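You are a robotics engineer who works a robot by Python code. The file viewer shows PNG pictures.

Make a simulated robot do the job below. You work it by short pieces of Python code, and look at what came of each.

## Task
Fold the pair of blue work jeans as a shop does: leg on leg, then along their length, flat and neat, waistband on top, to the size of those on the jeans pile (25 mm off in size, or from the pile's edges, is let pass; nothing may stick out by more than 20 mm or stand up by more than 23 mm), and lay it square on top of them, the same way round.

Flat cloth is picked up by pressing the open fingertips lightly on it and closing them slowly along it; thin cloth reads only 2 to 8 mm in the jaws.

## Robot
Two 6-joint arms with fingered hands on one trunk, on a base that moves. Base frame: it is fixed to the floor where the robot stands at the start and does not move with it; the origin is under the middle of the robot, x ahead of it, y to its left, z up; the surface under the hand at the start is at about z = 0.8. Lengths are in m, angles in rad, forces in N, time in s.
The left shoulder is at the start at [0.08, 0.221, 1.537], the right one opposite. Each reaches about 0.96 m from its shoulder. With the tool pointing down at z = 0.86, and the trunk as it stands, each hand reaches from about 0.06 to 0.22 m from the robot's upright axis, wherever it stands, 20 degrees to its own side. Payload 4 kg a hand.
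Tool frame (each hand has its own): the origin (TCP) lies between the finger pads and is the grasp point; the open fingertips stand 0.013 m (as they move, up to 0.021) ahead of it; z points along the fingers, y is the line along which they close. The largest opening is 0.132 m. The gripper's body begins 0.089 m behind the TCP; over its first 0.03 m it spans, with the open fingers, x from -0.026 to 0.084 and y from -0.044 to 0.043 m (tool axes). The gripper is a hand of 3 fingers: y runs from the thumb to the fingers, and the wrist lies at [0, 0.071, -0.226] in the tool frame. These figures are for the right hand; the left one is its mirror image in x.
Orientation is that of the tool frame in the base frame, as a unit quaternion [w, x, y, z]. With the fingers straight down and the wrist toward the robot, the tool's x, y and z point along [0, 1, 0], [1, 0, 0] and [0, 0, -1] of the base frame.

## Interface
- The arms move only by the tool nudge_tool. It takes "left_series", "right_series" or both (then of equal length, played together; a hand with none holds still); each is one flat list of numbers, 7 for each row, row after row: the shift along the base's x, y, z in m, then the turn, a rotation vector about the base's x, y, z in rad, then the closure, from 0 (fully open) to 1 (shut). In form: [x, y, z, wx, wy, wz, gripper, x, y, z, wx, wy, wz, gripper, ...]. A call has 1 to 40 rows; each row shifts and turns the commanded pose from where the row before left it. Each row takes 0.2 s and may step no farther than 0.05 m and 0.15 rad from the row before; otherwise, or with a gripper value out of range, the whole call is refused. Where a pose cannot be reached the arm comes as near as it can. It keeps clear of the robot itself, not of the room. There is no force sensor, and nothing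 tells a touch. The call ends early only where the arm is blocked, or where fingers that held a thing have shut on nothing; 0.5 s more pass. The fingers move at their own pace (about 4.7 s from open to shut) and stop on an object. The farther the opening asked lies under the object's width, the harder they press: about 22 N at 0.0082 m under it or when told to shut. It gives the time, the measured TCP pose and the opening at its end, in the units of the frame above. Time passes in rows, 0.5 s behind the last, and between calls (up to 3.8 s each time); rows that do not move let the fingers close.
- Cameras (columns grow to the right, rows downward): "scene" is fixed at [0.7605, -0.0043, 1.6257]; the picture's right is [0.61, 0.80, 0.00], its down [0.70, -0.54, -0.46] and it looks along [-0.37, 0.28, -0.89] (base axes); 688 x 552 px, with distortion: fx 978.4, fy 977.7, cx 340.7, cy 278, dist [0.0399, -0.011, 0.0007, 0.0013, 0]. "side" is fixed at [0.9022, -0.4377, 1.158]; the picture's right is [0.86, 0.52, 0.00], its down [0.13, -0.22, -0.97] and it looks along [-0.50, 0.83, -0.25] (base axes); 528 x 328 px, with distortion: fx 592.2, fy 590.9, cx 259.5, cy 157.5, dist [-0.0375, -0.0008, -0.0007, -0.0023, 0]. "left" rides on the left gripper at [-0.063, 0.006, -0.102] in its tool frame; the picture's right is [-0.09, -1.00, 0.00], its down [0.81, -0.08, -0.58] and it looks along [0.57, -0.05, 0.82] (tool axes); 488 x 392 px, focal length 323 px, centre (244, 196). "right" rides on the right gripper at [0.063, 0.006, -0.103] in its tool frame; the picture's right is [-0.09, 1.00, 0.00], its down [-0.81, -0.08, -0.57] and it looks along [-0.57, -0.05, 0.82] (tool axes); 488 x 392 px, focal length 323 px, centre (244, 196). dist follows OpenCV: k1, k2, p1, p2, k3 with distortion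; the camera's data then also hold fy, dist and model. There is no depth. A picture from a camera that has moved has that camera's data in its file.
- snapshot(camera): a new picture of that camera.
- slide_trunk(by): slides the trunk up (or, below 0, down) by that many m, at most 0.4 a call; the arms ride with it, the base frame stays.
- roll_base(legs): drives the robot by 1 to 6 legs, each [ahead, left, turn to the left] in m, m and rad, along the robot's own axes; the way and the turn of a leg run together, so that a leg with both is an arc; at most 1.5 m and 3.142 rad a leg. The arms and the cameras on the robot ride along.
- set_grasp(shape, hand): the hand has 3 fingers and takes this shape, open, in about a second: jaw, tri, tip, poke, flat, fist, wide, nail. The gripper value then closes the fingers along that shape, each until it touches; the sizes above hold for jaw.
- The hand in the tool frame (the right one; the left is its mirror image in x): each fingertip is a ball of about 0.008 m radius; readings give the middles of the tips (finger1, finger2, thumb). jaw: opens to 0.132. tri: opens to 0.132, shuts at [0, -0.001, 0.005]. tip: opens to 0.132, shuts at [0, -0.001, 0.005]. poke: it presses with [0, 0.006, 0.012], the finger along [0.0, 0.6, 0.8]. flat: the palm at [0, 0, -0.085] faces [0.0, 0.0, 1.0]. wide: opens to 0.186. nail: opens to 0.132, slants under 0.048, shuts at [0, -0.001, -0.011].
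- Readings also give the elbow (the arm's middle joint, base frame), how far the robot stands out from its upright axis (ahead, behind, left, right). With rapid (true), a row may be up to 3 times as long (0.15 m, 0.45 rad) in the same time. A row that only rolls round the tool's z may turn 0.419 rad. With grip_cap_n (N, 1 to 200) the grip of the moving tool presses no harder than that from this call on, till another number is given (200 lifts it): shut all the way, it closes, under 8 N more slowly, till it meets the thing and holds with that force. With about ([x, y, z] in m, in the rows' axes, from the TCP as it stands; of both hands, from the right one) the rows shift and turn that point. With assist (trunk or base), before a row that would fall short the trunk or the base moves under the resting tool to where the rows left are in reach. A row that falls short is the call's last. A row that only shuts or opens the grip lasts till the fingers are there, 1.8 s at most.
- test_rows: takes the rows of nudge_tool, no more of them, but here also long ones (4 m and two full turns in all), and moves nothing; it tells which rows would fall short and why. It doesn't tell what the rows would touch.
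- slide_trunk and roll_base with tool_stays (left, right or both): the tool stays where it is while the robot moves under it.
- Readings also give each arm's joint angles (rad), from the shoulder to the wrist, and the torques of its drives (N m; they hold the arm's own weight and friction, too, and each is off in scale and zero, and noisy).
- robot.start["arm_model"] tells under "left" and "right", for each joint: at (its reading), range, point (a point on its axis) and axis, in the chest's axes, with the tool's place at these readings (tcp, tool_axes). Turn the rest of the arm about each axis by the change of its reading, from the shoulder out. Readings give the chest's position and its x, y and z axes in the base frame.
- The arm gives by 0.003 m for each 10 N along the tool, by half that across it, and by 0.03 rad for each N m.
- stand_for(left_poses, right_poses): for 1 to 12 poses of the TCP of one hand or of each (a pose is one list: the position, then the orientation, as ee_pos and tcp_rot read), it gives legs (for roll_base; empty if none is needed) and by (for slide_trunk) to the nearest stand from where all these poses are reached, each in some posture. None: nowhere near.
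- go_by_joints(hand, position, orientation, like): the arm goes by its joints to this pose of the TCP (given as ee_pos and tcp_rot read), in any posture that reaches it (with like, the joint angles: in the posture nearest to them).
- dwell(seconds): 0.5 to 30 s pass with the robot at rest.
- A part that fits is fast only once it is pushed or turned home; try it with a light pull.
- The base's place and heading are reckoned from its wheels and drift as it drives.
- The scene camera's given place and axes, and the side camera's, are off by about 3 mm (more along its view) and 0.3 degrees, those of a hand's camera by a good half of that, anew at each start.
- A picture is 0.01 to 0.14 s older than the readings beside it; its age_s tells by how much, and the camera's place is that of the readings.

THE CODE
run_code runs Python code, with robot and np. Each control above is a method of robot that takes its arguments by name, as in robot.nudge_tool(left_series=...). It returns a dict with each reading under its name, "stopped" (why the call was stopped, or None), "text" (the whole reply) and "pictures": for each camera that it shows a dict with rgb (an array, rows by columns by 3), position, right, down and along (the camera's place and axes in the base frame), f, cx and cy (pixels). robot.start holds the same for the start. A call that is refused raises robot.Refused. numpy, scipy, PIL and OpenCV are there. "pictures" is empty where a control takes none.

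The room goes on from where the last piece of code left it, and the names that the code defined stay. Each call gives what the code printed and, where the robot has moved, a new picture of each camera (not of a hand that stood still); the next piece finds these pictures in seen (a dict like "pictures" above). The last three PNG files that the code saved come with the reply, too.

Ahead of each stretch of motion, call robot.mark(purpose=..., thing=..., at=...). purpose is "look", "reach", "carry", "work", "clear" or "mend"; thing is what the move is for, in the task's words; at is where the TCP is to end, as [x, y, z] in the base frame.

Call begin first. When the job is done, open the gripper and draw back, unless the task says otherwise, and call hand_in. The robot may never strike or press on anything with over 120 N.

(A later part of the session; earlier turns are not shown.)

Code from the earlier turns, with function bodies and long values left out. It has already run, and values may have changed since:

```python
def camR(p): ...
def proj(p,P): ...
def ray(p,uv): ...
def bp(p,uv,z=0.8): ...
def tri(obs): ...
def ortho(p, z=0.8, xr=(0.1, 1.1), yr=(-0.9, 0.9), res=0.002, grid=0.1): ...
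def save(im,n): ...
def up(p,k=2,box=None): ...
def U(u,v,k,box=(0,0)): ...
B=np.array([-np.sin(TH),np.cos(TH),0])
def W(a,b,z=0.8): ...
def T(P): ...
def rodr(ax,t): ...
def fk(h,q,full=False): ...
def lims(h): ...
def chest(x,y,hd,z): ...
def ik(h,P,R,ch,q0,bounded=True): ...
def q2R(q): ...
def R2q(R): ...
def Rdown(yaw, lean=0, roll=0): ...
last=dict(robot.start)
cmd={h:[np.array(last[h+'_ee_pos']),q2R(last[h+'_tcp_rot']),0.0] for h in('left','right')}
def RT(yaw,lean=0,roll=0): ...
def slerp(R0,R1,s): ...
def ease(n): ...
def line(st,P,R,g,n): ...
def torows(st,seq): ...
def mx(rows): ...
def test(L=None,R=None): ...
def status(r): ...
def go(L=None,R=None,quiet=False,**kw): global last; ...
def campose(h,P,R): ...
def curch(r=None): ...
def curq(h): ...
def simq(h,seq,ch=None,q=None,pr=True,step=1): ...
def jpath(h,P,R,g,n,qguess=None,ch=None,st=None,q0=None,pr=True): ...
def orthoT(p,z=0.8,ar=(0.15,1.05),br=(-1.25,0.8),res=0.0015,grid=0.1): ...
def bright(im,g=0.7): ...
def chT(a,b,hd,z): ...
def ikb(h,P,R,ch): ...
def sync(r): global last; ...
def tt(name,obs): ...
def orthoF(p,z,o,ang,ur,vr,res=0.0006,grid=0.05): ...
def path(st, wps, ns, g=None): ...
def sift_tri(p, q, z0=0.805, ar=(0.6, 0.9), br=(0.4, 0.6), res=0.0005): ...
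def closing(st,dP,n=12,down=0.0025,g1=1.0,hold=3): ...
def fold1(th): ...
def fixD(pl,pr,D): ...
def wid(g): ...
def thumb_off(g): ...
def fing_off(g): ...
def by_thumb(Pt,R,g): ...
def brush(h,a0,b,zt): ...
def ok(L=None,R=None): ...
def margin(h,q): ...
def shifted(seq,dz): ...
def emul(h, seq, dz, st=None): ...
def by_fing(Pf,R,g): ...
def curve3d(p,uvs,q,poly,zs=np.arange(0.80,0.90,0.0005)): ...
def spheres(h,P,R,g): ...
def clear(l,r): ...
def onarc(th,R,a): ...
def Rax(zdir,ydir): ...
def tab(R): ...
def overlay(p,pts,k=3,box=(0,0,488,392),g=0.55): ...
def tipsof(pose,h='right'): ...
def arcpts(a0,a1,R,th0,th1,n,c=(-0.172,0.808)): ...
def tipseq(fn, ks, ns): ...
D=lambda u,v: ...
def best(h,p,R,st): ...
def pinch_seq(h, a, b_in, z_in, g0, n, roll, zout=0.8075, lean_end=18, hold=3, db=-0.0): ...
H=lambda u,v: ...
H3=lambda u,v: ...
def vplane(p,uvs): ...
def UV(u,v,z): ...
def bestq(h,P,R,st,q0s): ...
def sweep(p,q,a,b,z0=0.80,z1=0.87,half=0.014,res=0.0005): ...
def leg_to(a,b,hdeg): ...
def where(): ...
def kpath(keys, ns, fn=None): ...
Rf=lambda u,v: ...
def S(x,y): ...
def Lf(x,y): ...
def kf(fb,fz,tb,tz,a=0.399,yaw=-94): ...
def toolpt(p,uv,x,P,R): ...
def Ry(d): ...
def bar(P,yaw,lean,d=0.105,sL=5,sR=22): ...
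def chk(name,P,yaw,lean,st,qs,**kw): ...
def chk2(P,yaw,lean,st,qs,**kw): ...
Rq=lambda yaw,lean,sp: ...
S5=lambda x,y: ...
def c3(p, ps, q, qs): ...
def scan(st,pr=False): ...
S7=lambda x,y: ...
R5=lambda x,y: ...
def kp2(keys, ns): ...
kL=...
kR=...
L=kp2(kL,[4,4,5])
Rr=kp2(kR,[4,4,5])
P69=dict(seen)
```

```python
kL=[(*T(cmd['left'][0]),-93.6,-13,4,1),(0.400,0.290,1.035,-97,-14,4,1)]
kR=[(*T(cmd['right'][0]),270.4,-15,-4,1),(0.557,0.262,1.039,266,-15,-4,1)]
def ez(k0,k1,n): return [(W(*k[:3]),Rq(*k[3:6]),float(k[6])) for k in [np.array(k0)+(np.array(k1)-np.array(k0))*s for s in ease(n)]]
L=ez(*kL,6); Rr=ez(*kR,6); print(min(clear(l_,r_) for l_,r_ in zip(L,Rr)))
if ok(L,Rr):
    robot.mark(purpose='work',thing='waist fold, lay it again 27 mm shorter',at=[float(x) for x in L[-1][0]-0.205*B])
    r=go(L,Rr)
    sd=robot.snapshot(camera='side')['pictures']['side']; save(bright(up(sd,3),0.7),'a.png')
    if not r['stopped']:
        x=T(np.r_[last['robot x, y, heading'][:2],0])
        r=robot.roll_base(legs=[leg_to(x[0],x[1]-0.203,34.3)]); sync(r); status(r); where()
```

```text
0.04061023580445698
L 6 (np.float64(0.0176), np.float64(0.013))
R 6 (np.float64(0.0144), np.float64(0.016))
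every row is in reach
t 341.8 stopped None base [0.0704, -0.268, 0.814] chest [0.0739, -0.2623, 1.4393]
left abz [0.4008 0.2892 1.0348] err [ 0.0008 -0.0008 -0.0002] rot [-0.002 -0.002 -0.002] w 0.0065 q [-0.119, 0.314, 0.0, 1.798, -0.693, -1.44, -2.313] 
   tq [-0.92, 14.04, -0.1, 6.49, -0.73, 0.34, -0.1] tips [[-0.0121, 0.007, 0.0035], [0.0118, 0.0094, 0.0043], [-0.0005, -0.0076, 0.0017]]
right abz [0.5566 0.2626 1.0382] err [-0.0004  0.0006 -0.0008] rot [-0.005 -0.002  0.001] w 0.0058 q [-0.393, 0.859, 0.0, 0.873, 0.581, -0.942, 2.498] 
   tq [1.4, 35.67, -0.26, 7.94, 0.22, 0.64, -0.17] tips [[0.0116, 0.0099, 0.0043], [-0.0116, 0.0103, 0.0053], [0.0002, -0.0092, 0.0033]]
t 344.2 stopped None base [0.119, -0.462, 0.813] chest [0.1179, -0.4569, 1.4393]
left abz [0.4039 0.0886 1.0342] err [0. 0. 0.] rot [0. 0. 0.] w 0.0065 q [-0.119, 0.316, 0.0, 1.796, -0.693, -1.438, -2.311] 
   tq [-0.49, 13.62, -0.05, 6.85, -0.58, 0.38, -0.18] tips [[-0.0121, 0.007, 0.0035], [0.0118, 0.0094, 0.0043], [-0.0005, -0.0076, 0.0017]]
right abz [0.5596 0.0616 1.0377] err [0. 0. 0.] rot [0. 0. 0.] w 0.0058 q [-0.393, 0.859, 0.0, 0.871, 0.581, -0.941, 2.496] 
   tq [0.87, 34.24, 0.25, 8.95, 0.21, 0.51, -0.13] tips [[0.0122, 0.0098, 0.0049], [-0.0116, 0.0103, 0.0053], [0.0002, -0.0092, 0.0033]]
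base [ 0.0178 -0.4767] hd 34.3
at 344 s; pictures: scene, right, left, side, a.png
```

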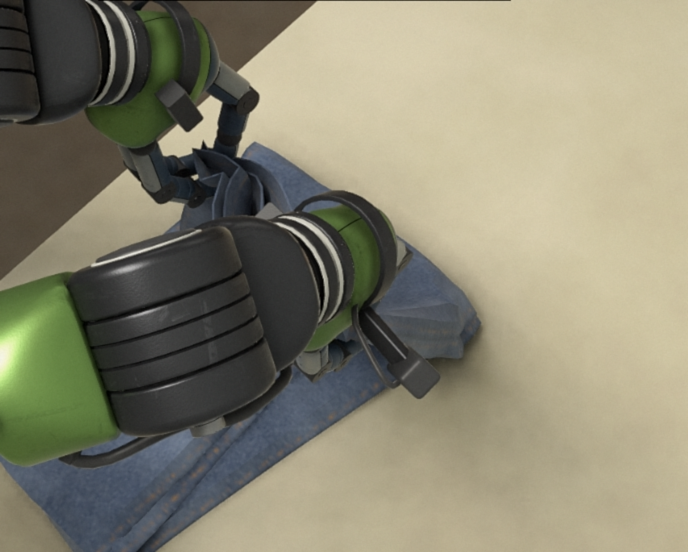

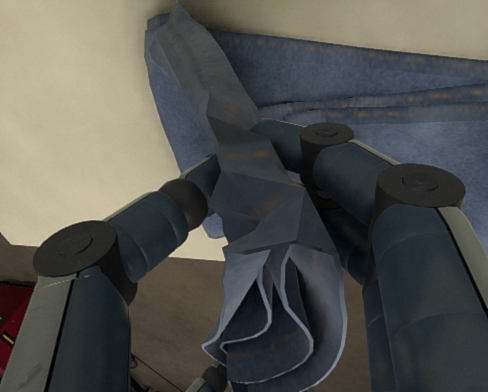

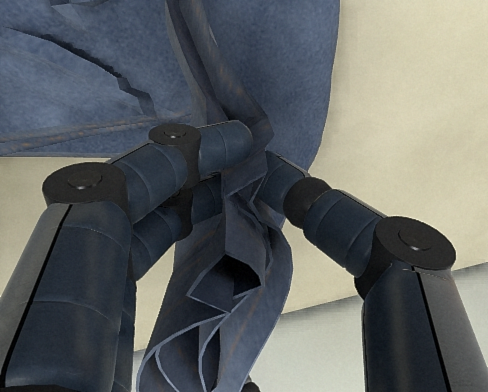

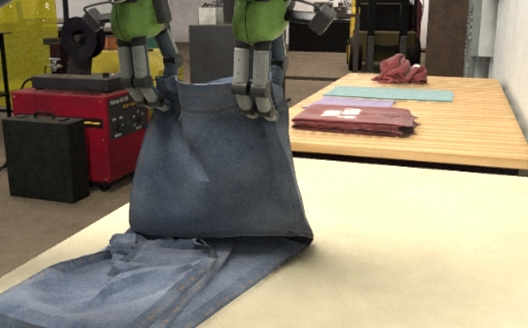

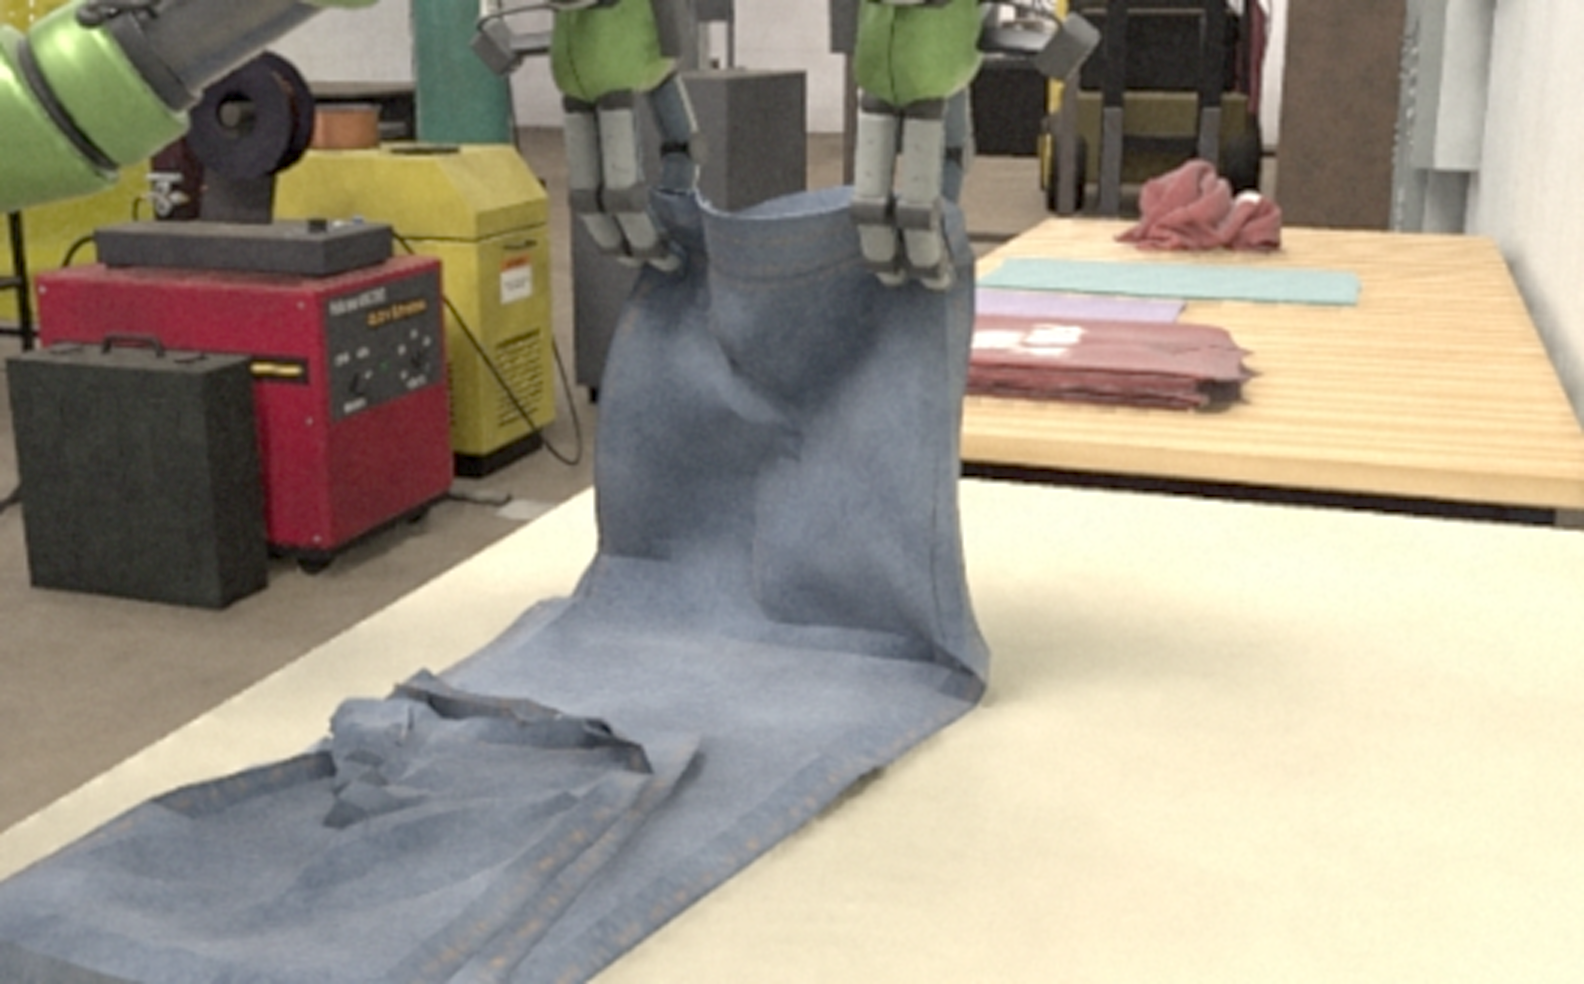

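```python
P70=dict(seen)
save(bright(orthoT(P70['scene'],z=0.825,ar=(0.22,0.65),br=(-0.05,0.30),res=0.0005,grid=0.05),0.8),'a.png')
r,l=P70['right'],P70['left']
for z in (0.82,0.835):
    print([T(bp(r,x,z)).round(3) for x in [(145,32),(148,70),(162,120),(180,170),(210,237)]])
    print([T(bp(l,x,z)).round(3) for x in [(340,5),(335,60),(327,130),(312,170)]])
```

```text
[array([[0.575, 0.217, 0.82 ]]), array([[0.539, 0.228, 0.82 ]]), array([[0.482, 0.231, 0.82 ]]), array([[0.411, 0.23 , 0.82 ]]), array([[0.289, 0.217, 0.82 ]])]
[array([[0.394, 0.231, 0.82 ]]), array([[0.443, 0.234, 0.82 ]]), array([[0.523, 0.237, 0.82 ]]), array([[0.579, 0.225, 0.82 ]])]
[array([[0.577, 0.208, 0.835]]), array([[0.543, 0.218, 0.835]]), array([[0.489, 0.221, 0.835]]), array([[0.422, 0.22 , 0.835]]), array([[0.305, 0.208, 0.835]])]
[array([[0.391, 0.223, 0.835]]), array([[0.438, 0.226, 0.835]]), array([[0.514, 0.229, 0.835]]), array([[0.567, 0.217, 0.835]])]
at 344 s; pictures: a.png
```

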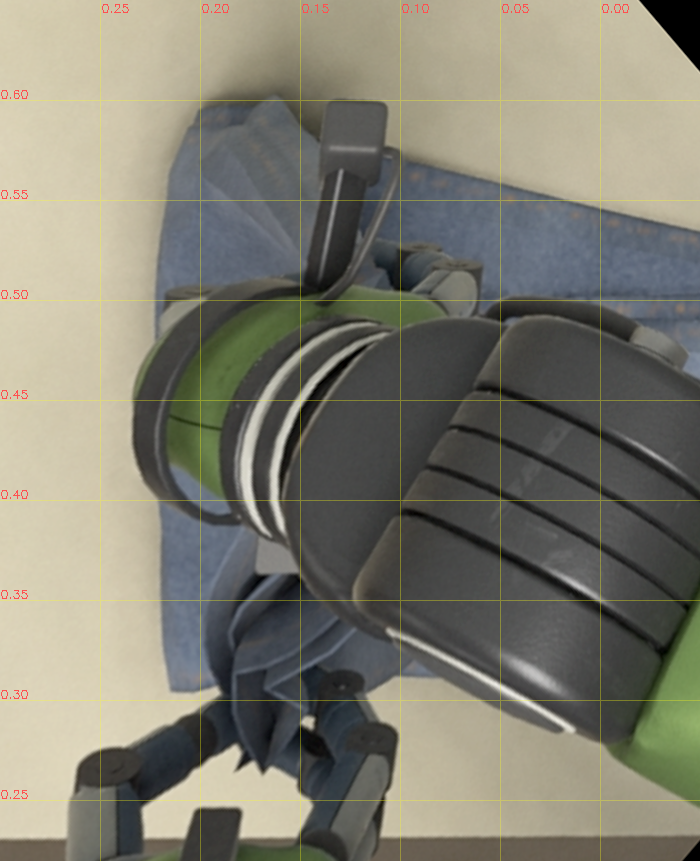

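```python
kL=[(*T(cmd['left'][0]),-97,-14,4,1),(0.388,-0.040,0.935,-96,-38,2,1)]
kR=[(*T(cmd['right'][0]),266,-15,-4,1),(0.547,-0.058,0.935,268,-38,-2,1)]
L=ez(*kL,9); Rr=ez(*kR,9); print(min(clear(l_,r_) for l_,r_ in zip(L,Rr)))
if ok(L,Rr):
    robot.mark(purpose='work',thing='waist fold, lay it again 27 mm shorter',at=[float(x) for x in L[-1][0]])
    r=go(L,Rr)
    p=robot.snapshot(camera='scene')['pictures']['scene']
    save(bright(orthoT(p,z=0.825,ar=(0.22,0.65),br=(-0.25,0.25),res=0.0005,grid=0.05),0.8),'a.png')
```

```text
0.03503116028326371
L 9 (np.float64(0.0232), np.float64(0.06))
R 9 (np.float64(0.0225), np.float64(0.057))
every row is in reach
t 347.6 stopped None base [0.119, -0.4619, 0.813] chest [0.1178, -0.4595, 1.4393]
left abz [ 0.3879 -0.0417  0.9363] err [-0.0001 -0.0017  0.0013] rot [ 0.001 -0.004 -0.004] w 0.0065 q [-0.565, 0.049, 0.0, 1.646, -1.342, -1.433, -1.696] 
   tq [-0.39, 9.22, -0.07, 6.36, -1.16, -0.01, -0.18] tips [[-0.0121, 0.007, 0.0035], [0.0124, 0.01, 0.0036], [-0.0005, -0.0076, 0.0017]]
right abz [ 0.5465 -0.0583  0.9353] err [-0.0005 -0.0003  0.0003] rot [-0.001 -0.002  0.001] w 0.0058 q [-0.216, 0.314, 0.0, 1.3, 1.227, -0.787, 1.874] 
   tq [0.6, 24.03, -0.43, 8.98, 0.51, 0.56, -0.14] tips [[0.0122, 0.0098, 0.0049], [-0.0116, 0.0103, 0.0053], [0.0002, -0.0092, 0.0033]]
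at 348 s; pictures: scene, right, left, side, a.png
```

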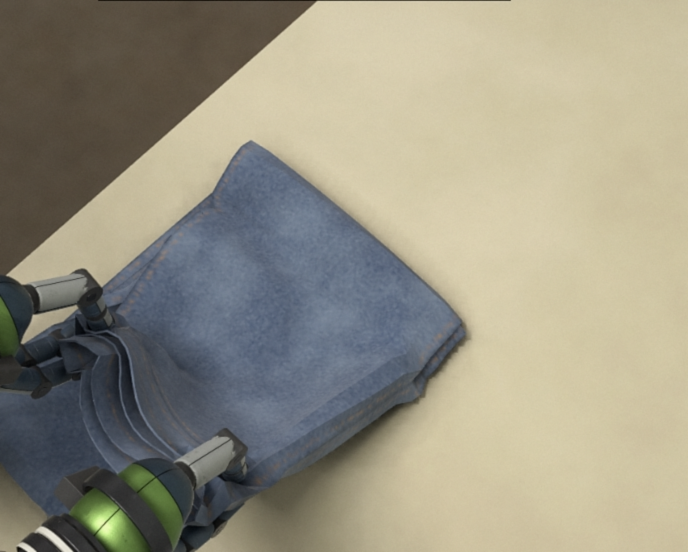

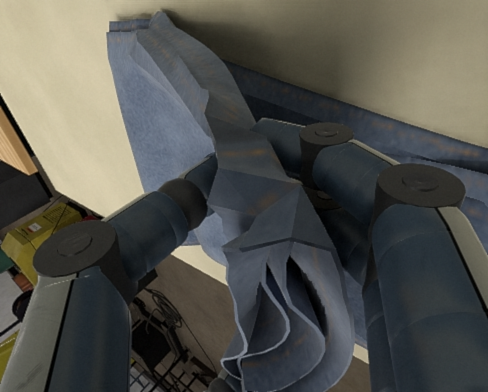

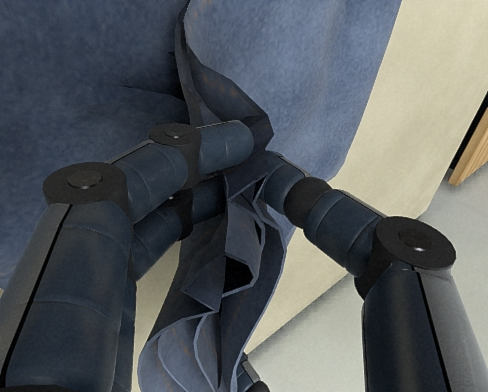

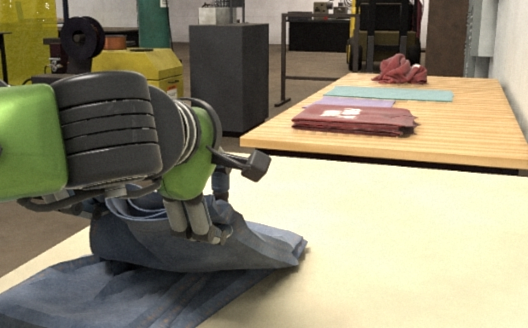

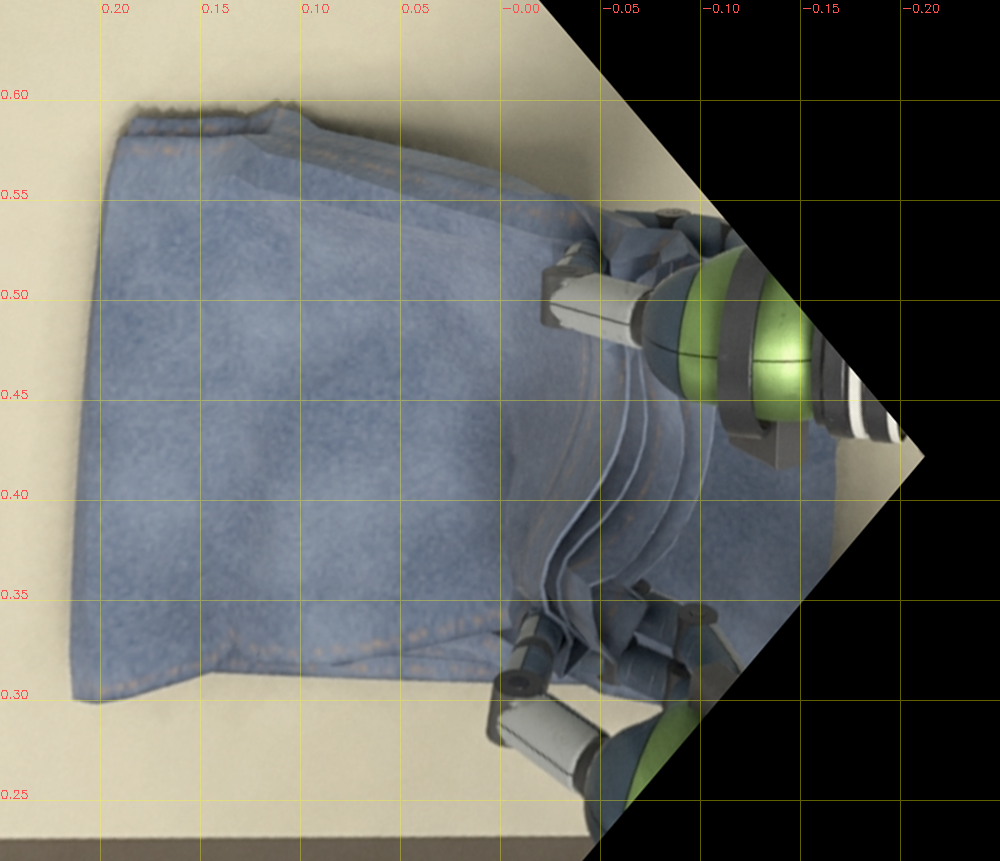

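```python
P71=dict(seen)
kL=[(*T(cmd['left'][0]),-96,-38,2,1),(0.388,-0.088,0.905,-94,-47,1,1),(0.389,-0.110,0.868,-92,-54,0,1)]
kR=[(*T(cmd['right'][0]),268,-38,-2,1),(0.548,-0.094,0.903,270,-47,-1,1),(0.550,-0.114,0.865,272,-56,0,1)]
L=kp2(kL,[4,4]); Rr=kp2(kR,[4,4]); print(min(clear(l_,r_) for l_,r_ in zip(L,Rr)))
if ok(L,Rr):
    robot.mark(purpose='work',thing='waist fold, lay it again 27 mm shorter',at=[float(x) for x in L[-1][0]])
    r=go(L,Rr)
    p=robot.snapshot(camera='scene')['pictures']['scene']
    save(bright(orthoT(p,z=0.825,ar=(0.22,0.65),br=(-0.25,0.25),res=0.0005,grid=0.05),0.8),'a.png')
    for h,n in (('left','b.png'),('right','c.png')):
        p=robot.snapshot(camera=h)['pictures'][h]; save(bright(up(p,3),0.55),n)
```

```text
0.029137092255469902
L 8 (np.float64(0.0162), np.float64(0.044))
R 8 (np.float64(0.013), np.float64(0.04))
every row is in reach
t 349.7 stopped None base [0.119, -0.4619, 0.813] chest [0.1183, -0.4599, 1.4393]
left abz [ 0.3892 -0.1119  0.8692] err [ 0.0002 -0.0019  0.0012] rot [ 0.002 -0.     0.002] w 0.0065 q [-0.803, 0.211, 0.0, 1.065, -1.592, -1.758, -1.283] 
   tq [-0.4, 10.48, 0.04, 5.45, -1.14, -0.54, -0.2] tips [[-0.0121, 0.007, 0.0035], [0.0124, 0.01, 0.0036], [-0.0005, -0.0076, 0.0017]]
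right abz [ 0.5496 -0.1146  0.8658] err [-0.0004 -0.0006  0.0008] rot [0.001 0.001 0.005] w 0.0058 q [-0.061, 0.271, 0.0, 0.948, 1.925, -1.044, 1.086] 
   tq [1.59, 20.32, -0.74, 6.76, 0.64, -0.58, 0.0] tips [[0.0122, 0.0098, 0.0049], [-0.0121, 0.01, 0.005], [0.0003, -0.0097, 0.0031]]
at 350 s; pictures: scene, right, left, side, a.png, b.png, c.png
```

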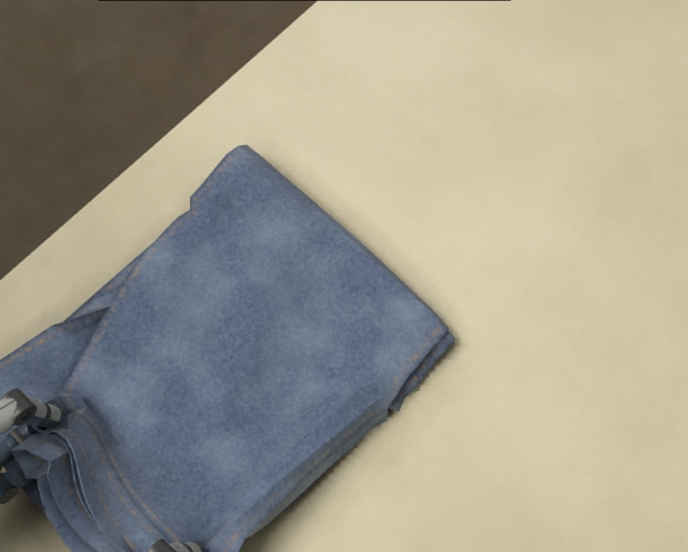

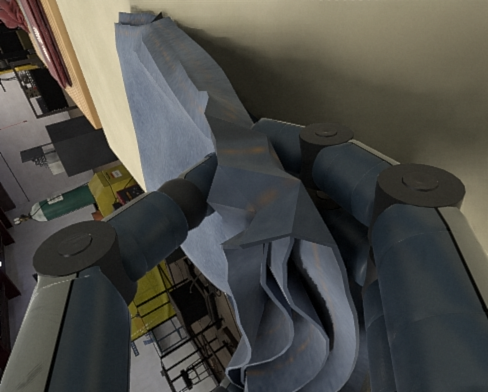

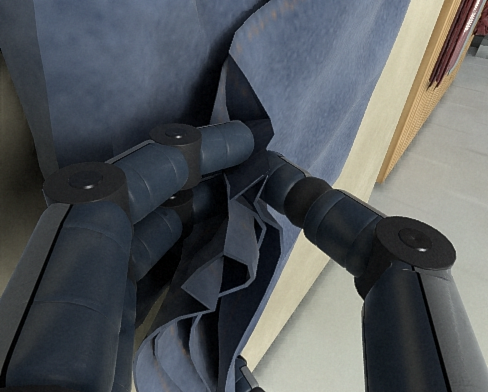

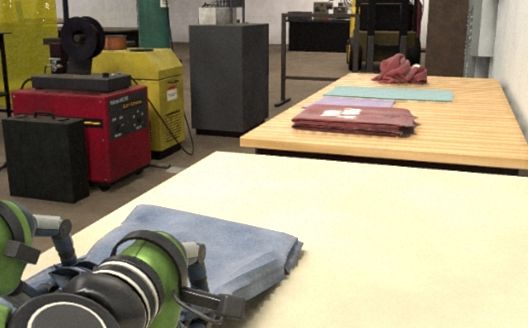

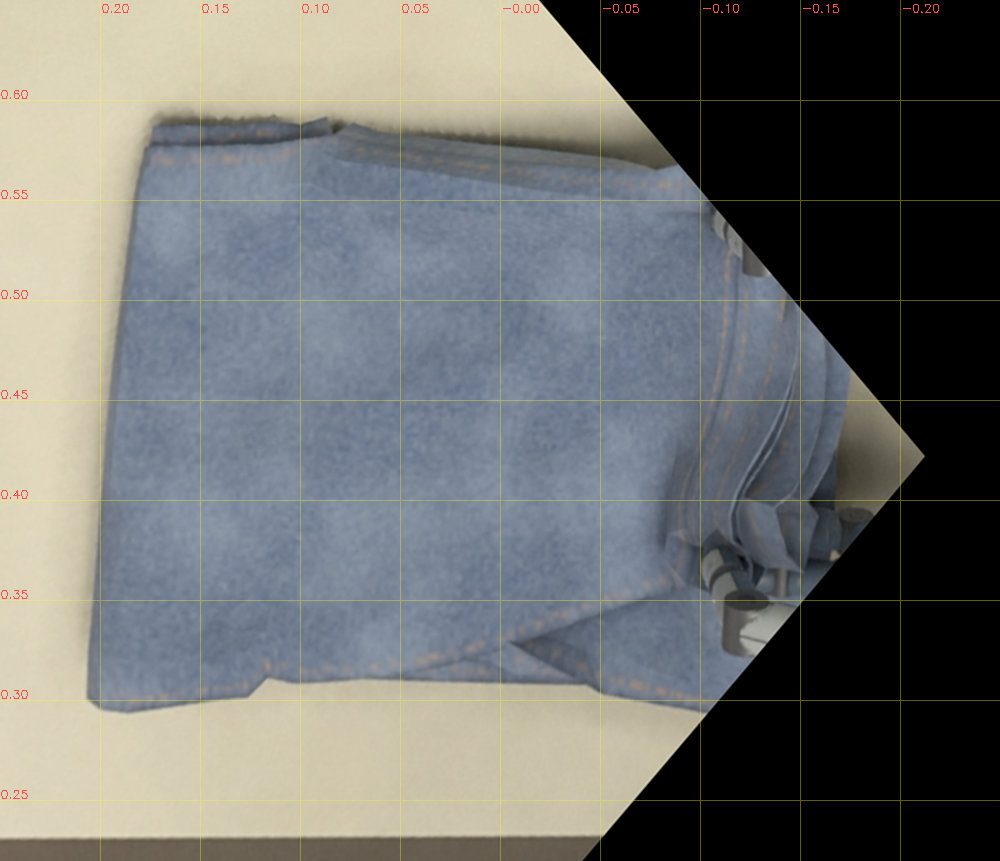

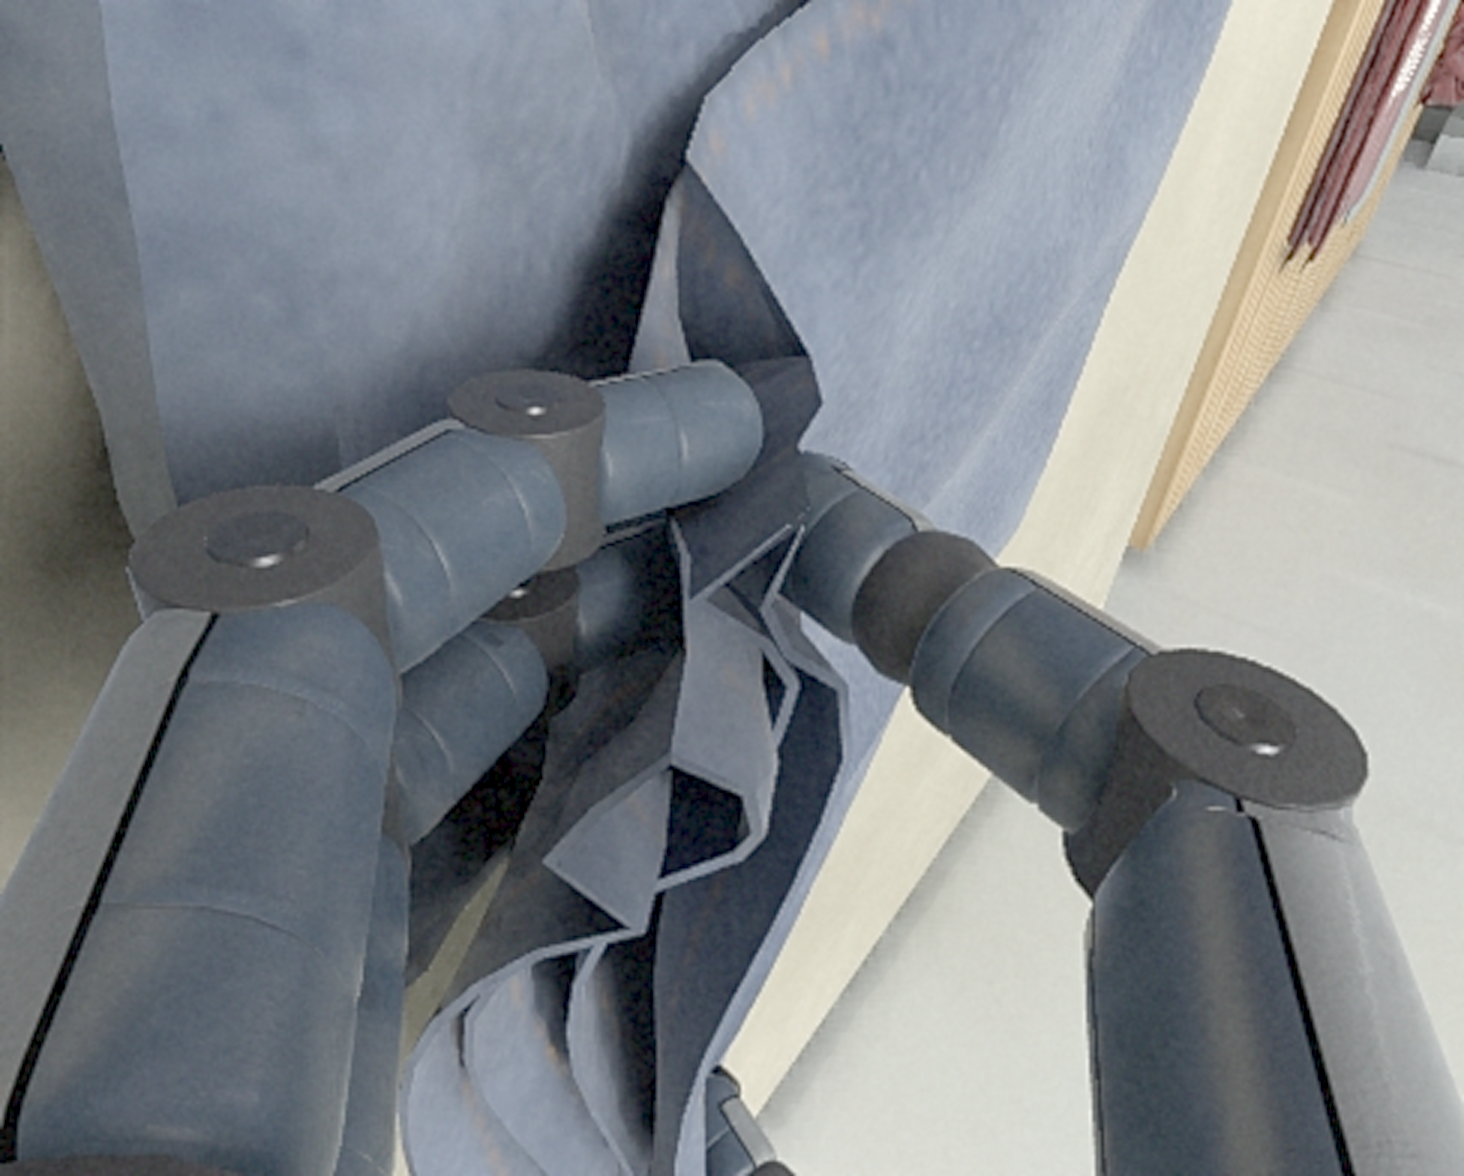

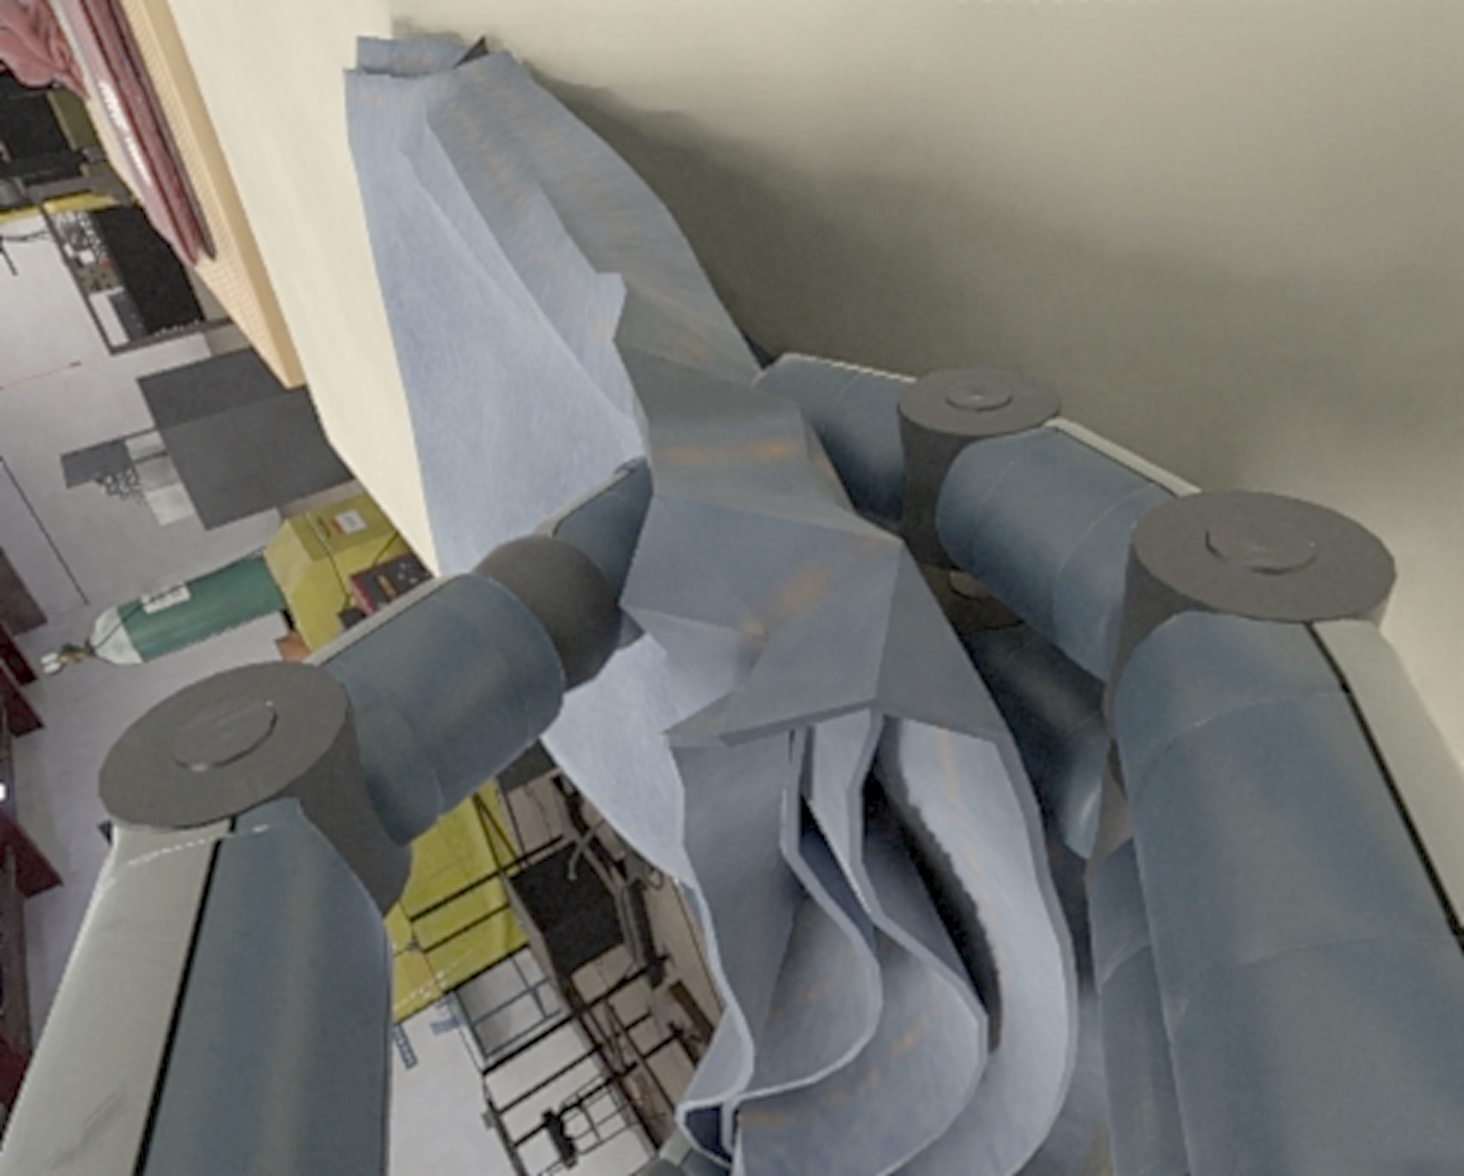

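```python
P72=dict(seen)
f0=T(cmd['left'][0]+cmd['left'][1]@fing_off(0.95))
keys=[(*f0,-92,-54,0,0.95),(0.390,-0.123,0.841,-93,-50,0,0.95),(0.392,-0.134,0.839,-93,-48,0,0.72),(0.396,-0.176,0.837,-94,-44,0,0.54),(0.398,-0.197,0.822,-94,-41,0,0.48),(0.399,-0.191,0.8095,-94,-39,0,0.48)]
L=kpath(keys,[3,5,5,3,2],by_fing); L=[(P,R,1.0 if i<3 else g) for i,(P,R,g) in enumerate(L)]
print(min(clear(l_,cmd['right']) for l_ in L)); _=simq('left',L,step=4)
if ok(L):
    robot.mark(purpose='reach',thing='folded jeans, hem fold and waistband together',at=[float(x) for x in L[-1][0]])
    r=go(L)
    p=robot.snapshot(camera='scene')['pictures']['scene']
    save(bright(orthoT(p,z=0.825,ar=(0.22,0.65),br=(-0.25,0.25),res=0.0005,grid=0.05),0.8),'a.png')
    p=robot.snapshot(camera='left')['pictures']['left']; save(bright(up(p,3),0.55),'b.png')
```

```text
0.022997724788663316
0 [-0.79  0.21  1.07 -1.56 -1.73 -1.28] 0.0000
4 [-0.8   0.2   1.09 -1.51 -1.71 -1.29] 0.0000
8 [-0.8   0.19  1.16 -1.49 -1.7  -1.34] 0.0000
12 [-0.85  0.2   1.2  -1.43 -1.73 -1.38] 0.0000
16 [-0.86  0.22  1.16 -1.36 -1.72 -1.34] 0.0000
17 [-0.84  0.22  1.14 -1.34 -1.7  -1.33] 0.0000
L 18 (np.float64(0.0088), np.float64(0.03))
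every row is in reach
t 354.7 stopped None base [0.119, -0.4619, 0.813] chest [0.1182, -0.4601, 1.4393]
left abz [ 0.4012 -0.1622  0.8404] err [ 0.0001 -0.0008  0.0004] rot [ 0.002  0.003 -0.004] w 0.0677 q [-0.85, 0.215, 0.0, 1.143, -1.346, -1.705, -1.326] 
   tq [-0.46, 10.53, 0.05, 5.92, -1.07, -0.42, -0.2] tips [[-0.0123, 0.0421, 0.0052], [0.0124, 0.0421, 0.0065], [-0.0004, -0.0429, 0.0047]]
right abz [ 0.5497 -0.1147  0.8657] err [-0.0003 -0.0007  0.0007] rot [0.    0.001 0.005] w 0.0058 q [-0.061, 0.271, 0.0, 0.946, 1.923, -1.044, 1.087] 
   tq [1.06, 20.68, -0.56, 7.98, 0.69, -0.6, -0.07] tips [[0.0122, 0.0098, 0.0049], [-0.0121, 0.01, 0.005], [0.0003, -0.0097, 0.0031]]
at 355 s; pictures: scene, left, side, a.png, b.png
```

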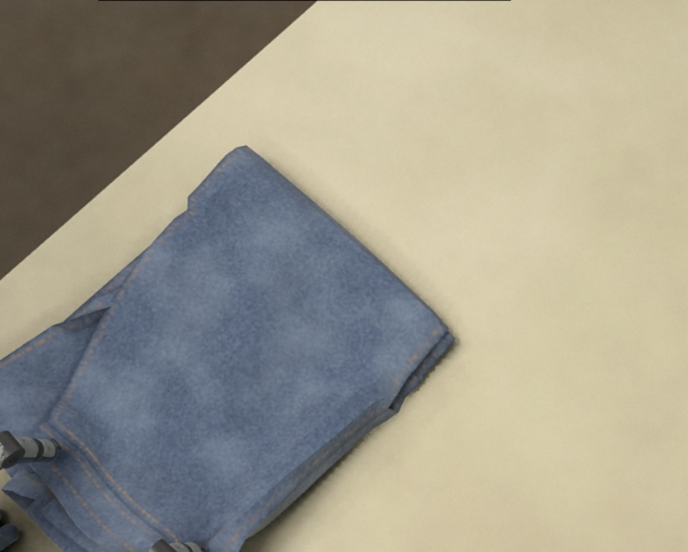

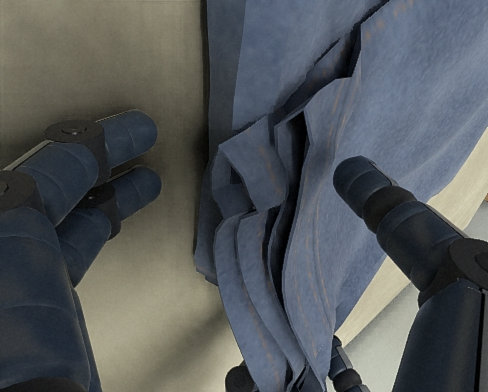

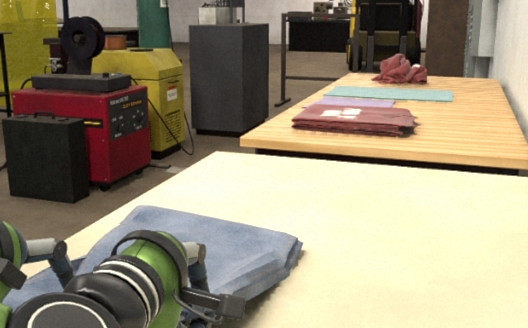

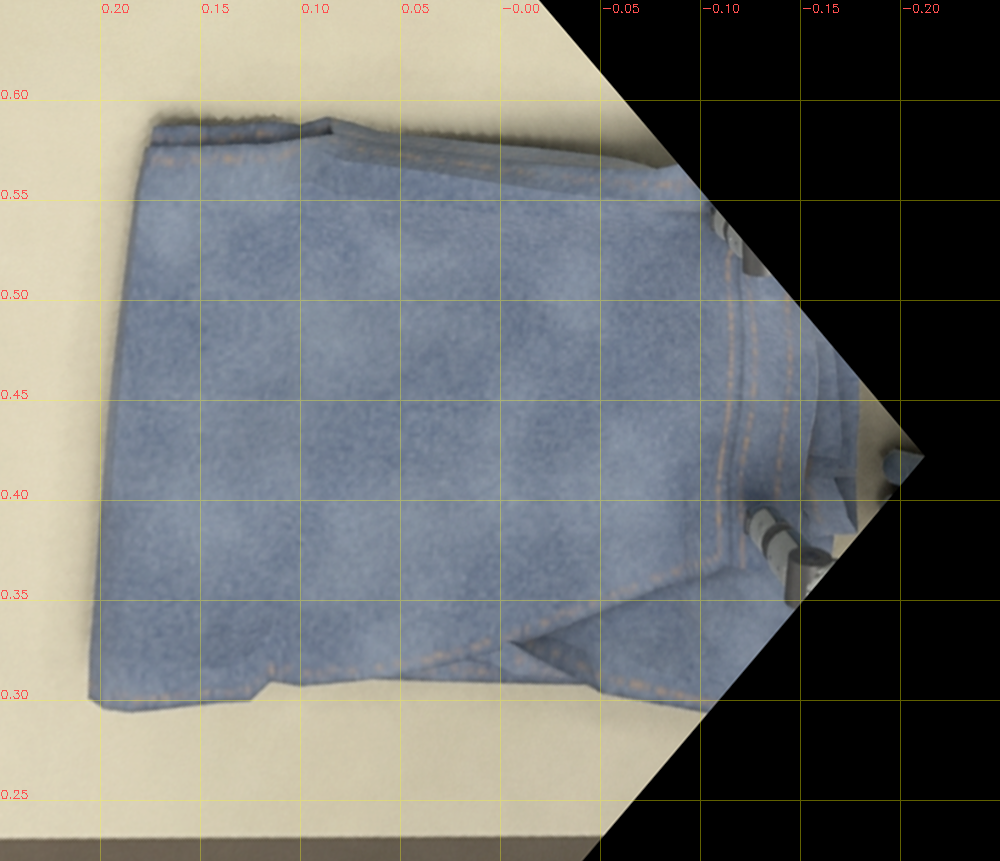

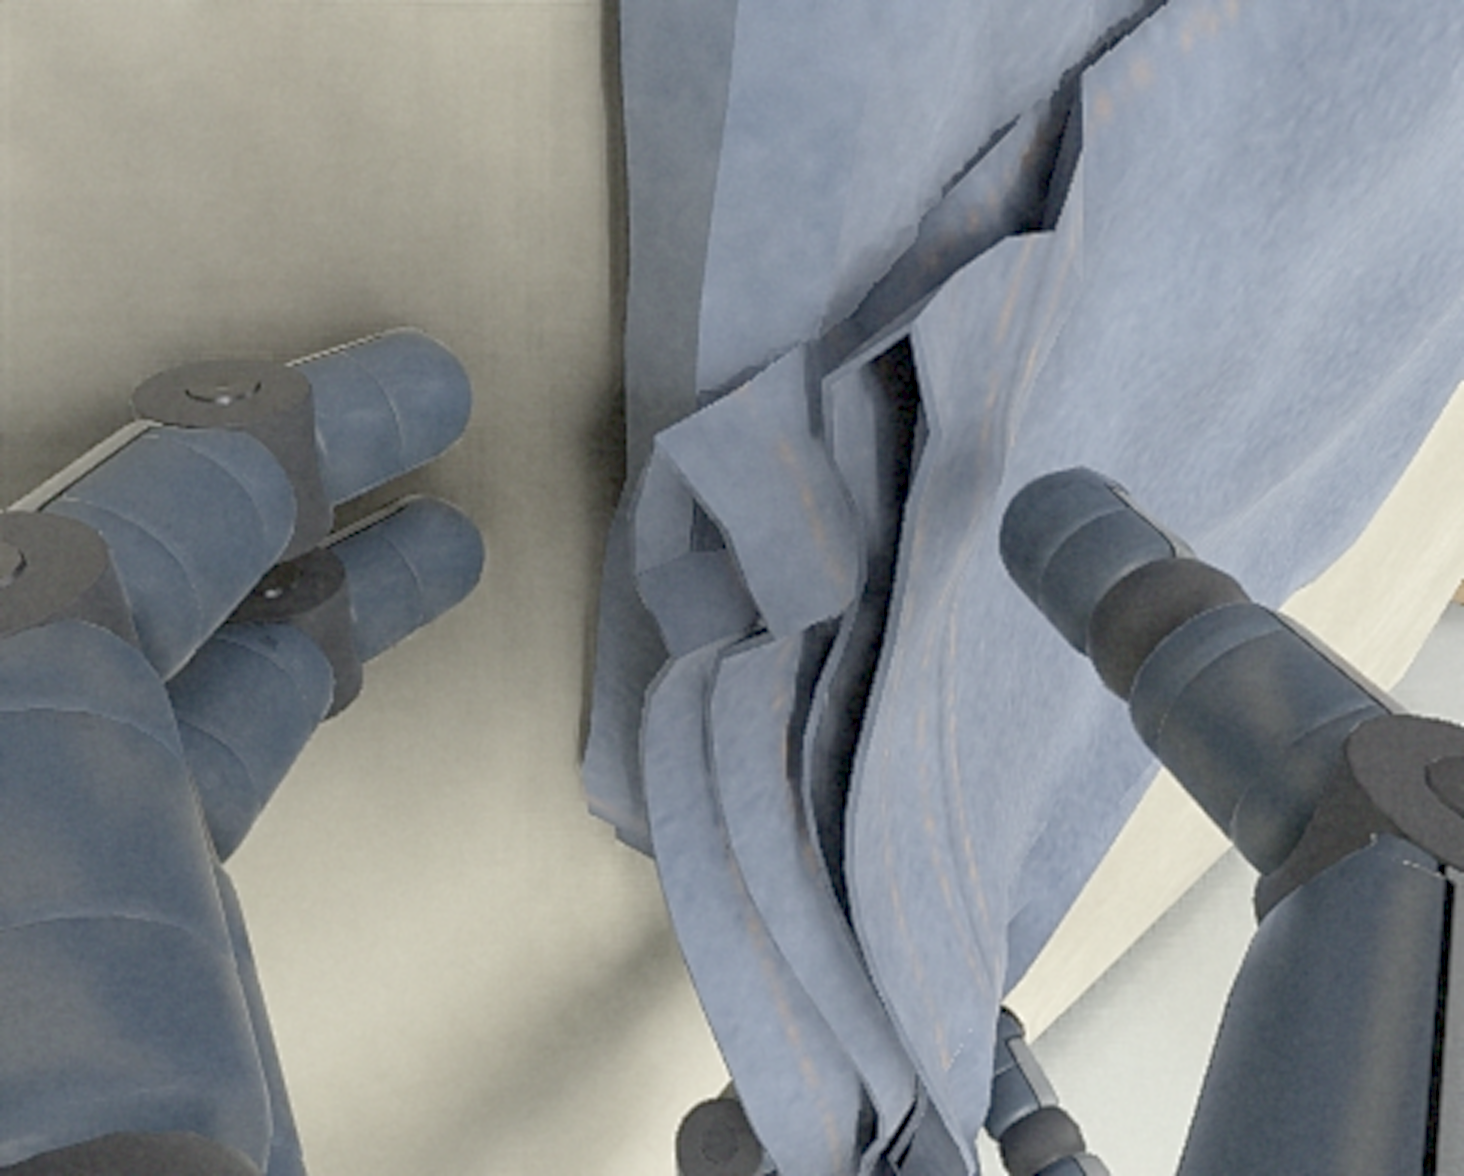

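```python
P73=dict(seen)
k0=(0.399,-0.191,0.8095,-94,-39,0,0.48)
kk=[k0,kf(-0.177,0.8087,-0.110,0.858,0.396),kf(-0.170,0.8086,-0.108,0.845,0.395),kf(-0.155,0.8088,-0.108,0.843,0.395)]
sp=[0,3,5,5]; ks=[(W(*k[:3]),Rq(k[3],k[4],s_),k[6]) for k,s_ in zip(kk,sp)]
L=tipseq(by_fing,ks,[3,3,4]); Pg,Rg,_=L[-1]; print(T(Pg),np.round(kk[-1],3))
L+=[(Pg,Rg,0.8),(Pg,Rg,0.9),(Pg,Rg,1.0),(Pg,Rg,1.0)]
n=len(L)
L+=line((Pg,Rg,1.0),W(0.396,-0.121,0.895),Rq(-94,-45,5),1.0,8)
Rr=[tuple(cmd['right'])]*n+line(cmd['right'],W(0.547,-0.113,0.872),cmd['right'][1],1.0,8)
print(min(clear(l_,r_) for l_,r_ in zip(L,Rr)))
if ok(L,Rr):
    robot.mark(purpose='reach',thing='folded jeans, hem fold and waistband together',at=[float(x) for x in Pg])
    r=go(L[:n],grip_cap_n=14)
    p=robot.snapshot(camera='left')['pictures']['left']; save(bright(up(p,3),0.55),'a.png')
    Lrest,Rrest=L[n:],Rr[n:]
```

```text
[ 0.396  -0.1349  0.8296] [  0.395  -0.155   0.809 -94.    -36.042   0.      0.688]
0.024282160605504702
L 22 (np.float64(0.0106), np.float64(0.036))
R 22 (np.float64(0.0012), np.float64(0.0))
every row is in reach
t 358.6 stopped None base [0.119, -0.4619, 0.813] chest [0.1179, -0.4601, 1.4393]
left abz [ 0.3959 -0.1353  0.8298] err [-0.0001 -0.0005  0.0002] rot [ 0.004  0.    -0.   ] w 0.0216 q [-0.782, 0.122, 0.0, 1.258, -1.33, -1.573, -1.302] 
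   tq [-0.66, 9.0, 0.0, 5.64, -0.85, -0.36, -0.18] tips [[-0.012, 0.0143, 0.0044], [0.0124, 0.0161, 0.0046], [-0.0001, -0.0158, 0.0019]]
right abz [ 0.5496 -0.1147  0.8657] err [-0.0004 -0.0007  0.0007] rot [0.    0.001 0.005] w 0.0058 q [-0.061, 0.271, 0.0, 0.946, 1.923, -1.044, 1.087] 
   tq [1.08, 20.07, -0.53, 7.16, 0.63, -0.44, -0.1] tips [[0.0122, 0.0098, 0.0049], [-0.0121, 0.01, 0.005], [0.0003, -0.0097, 0.0031]]
at 359 s; pictures: scene, left, side, a.png
```

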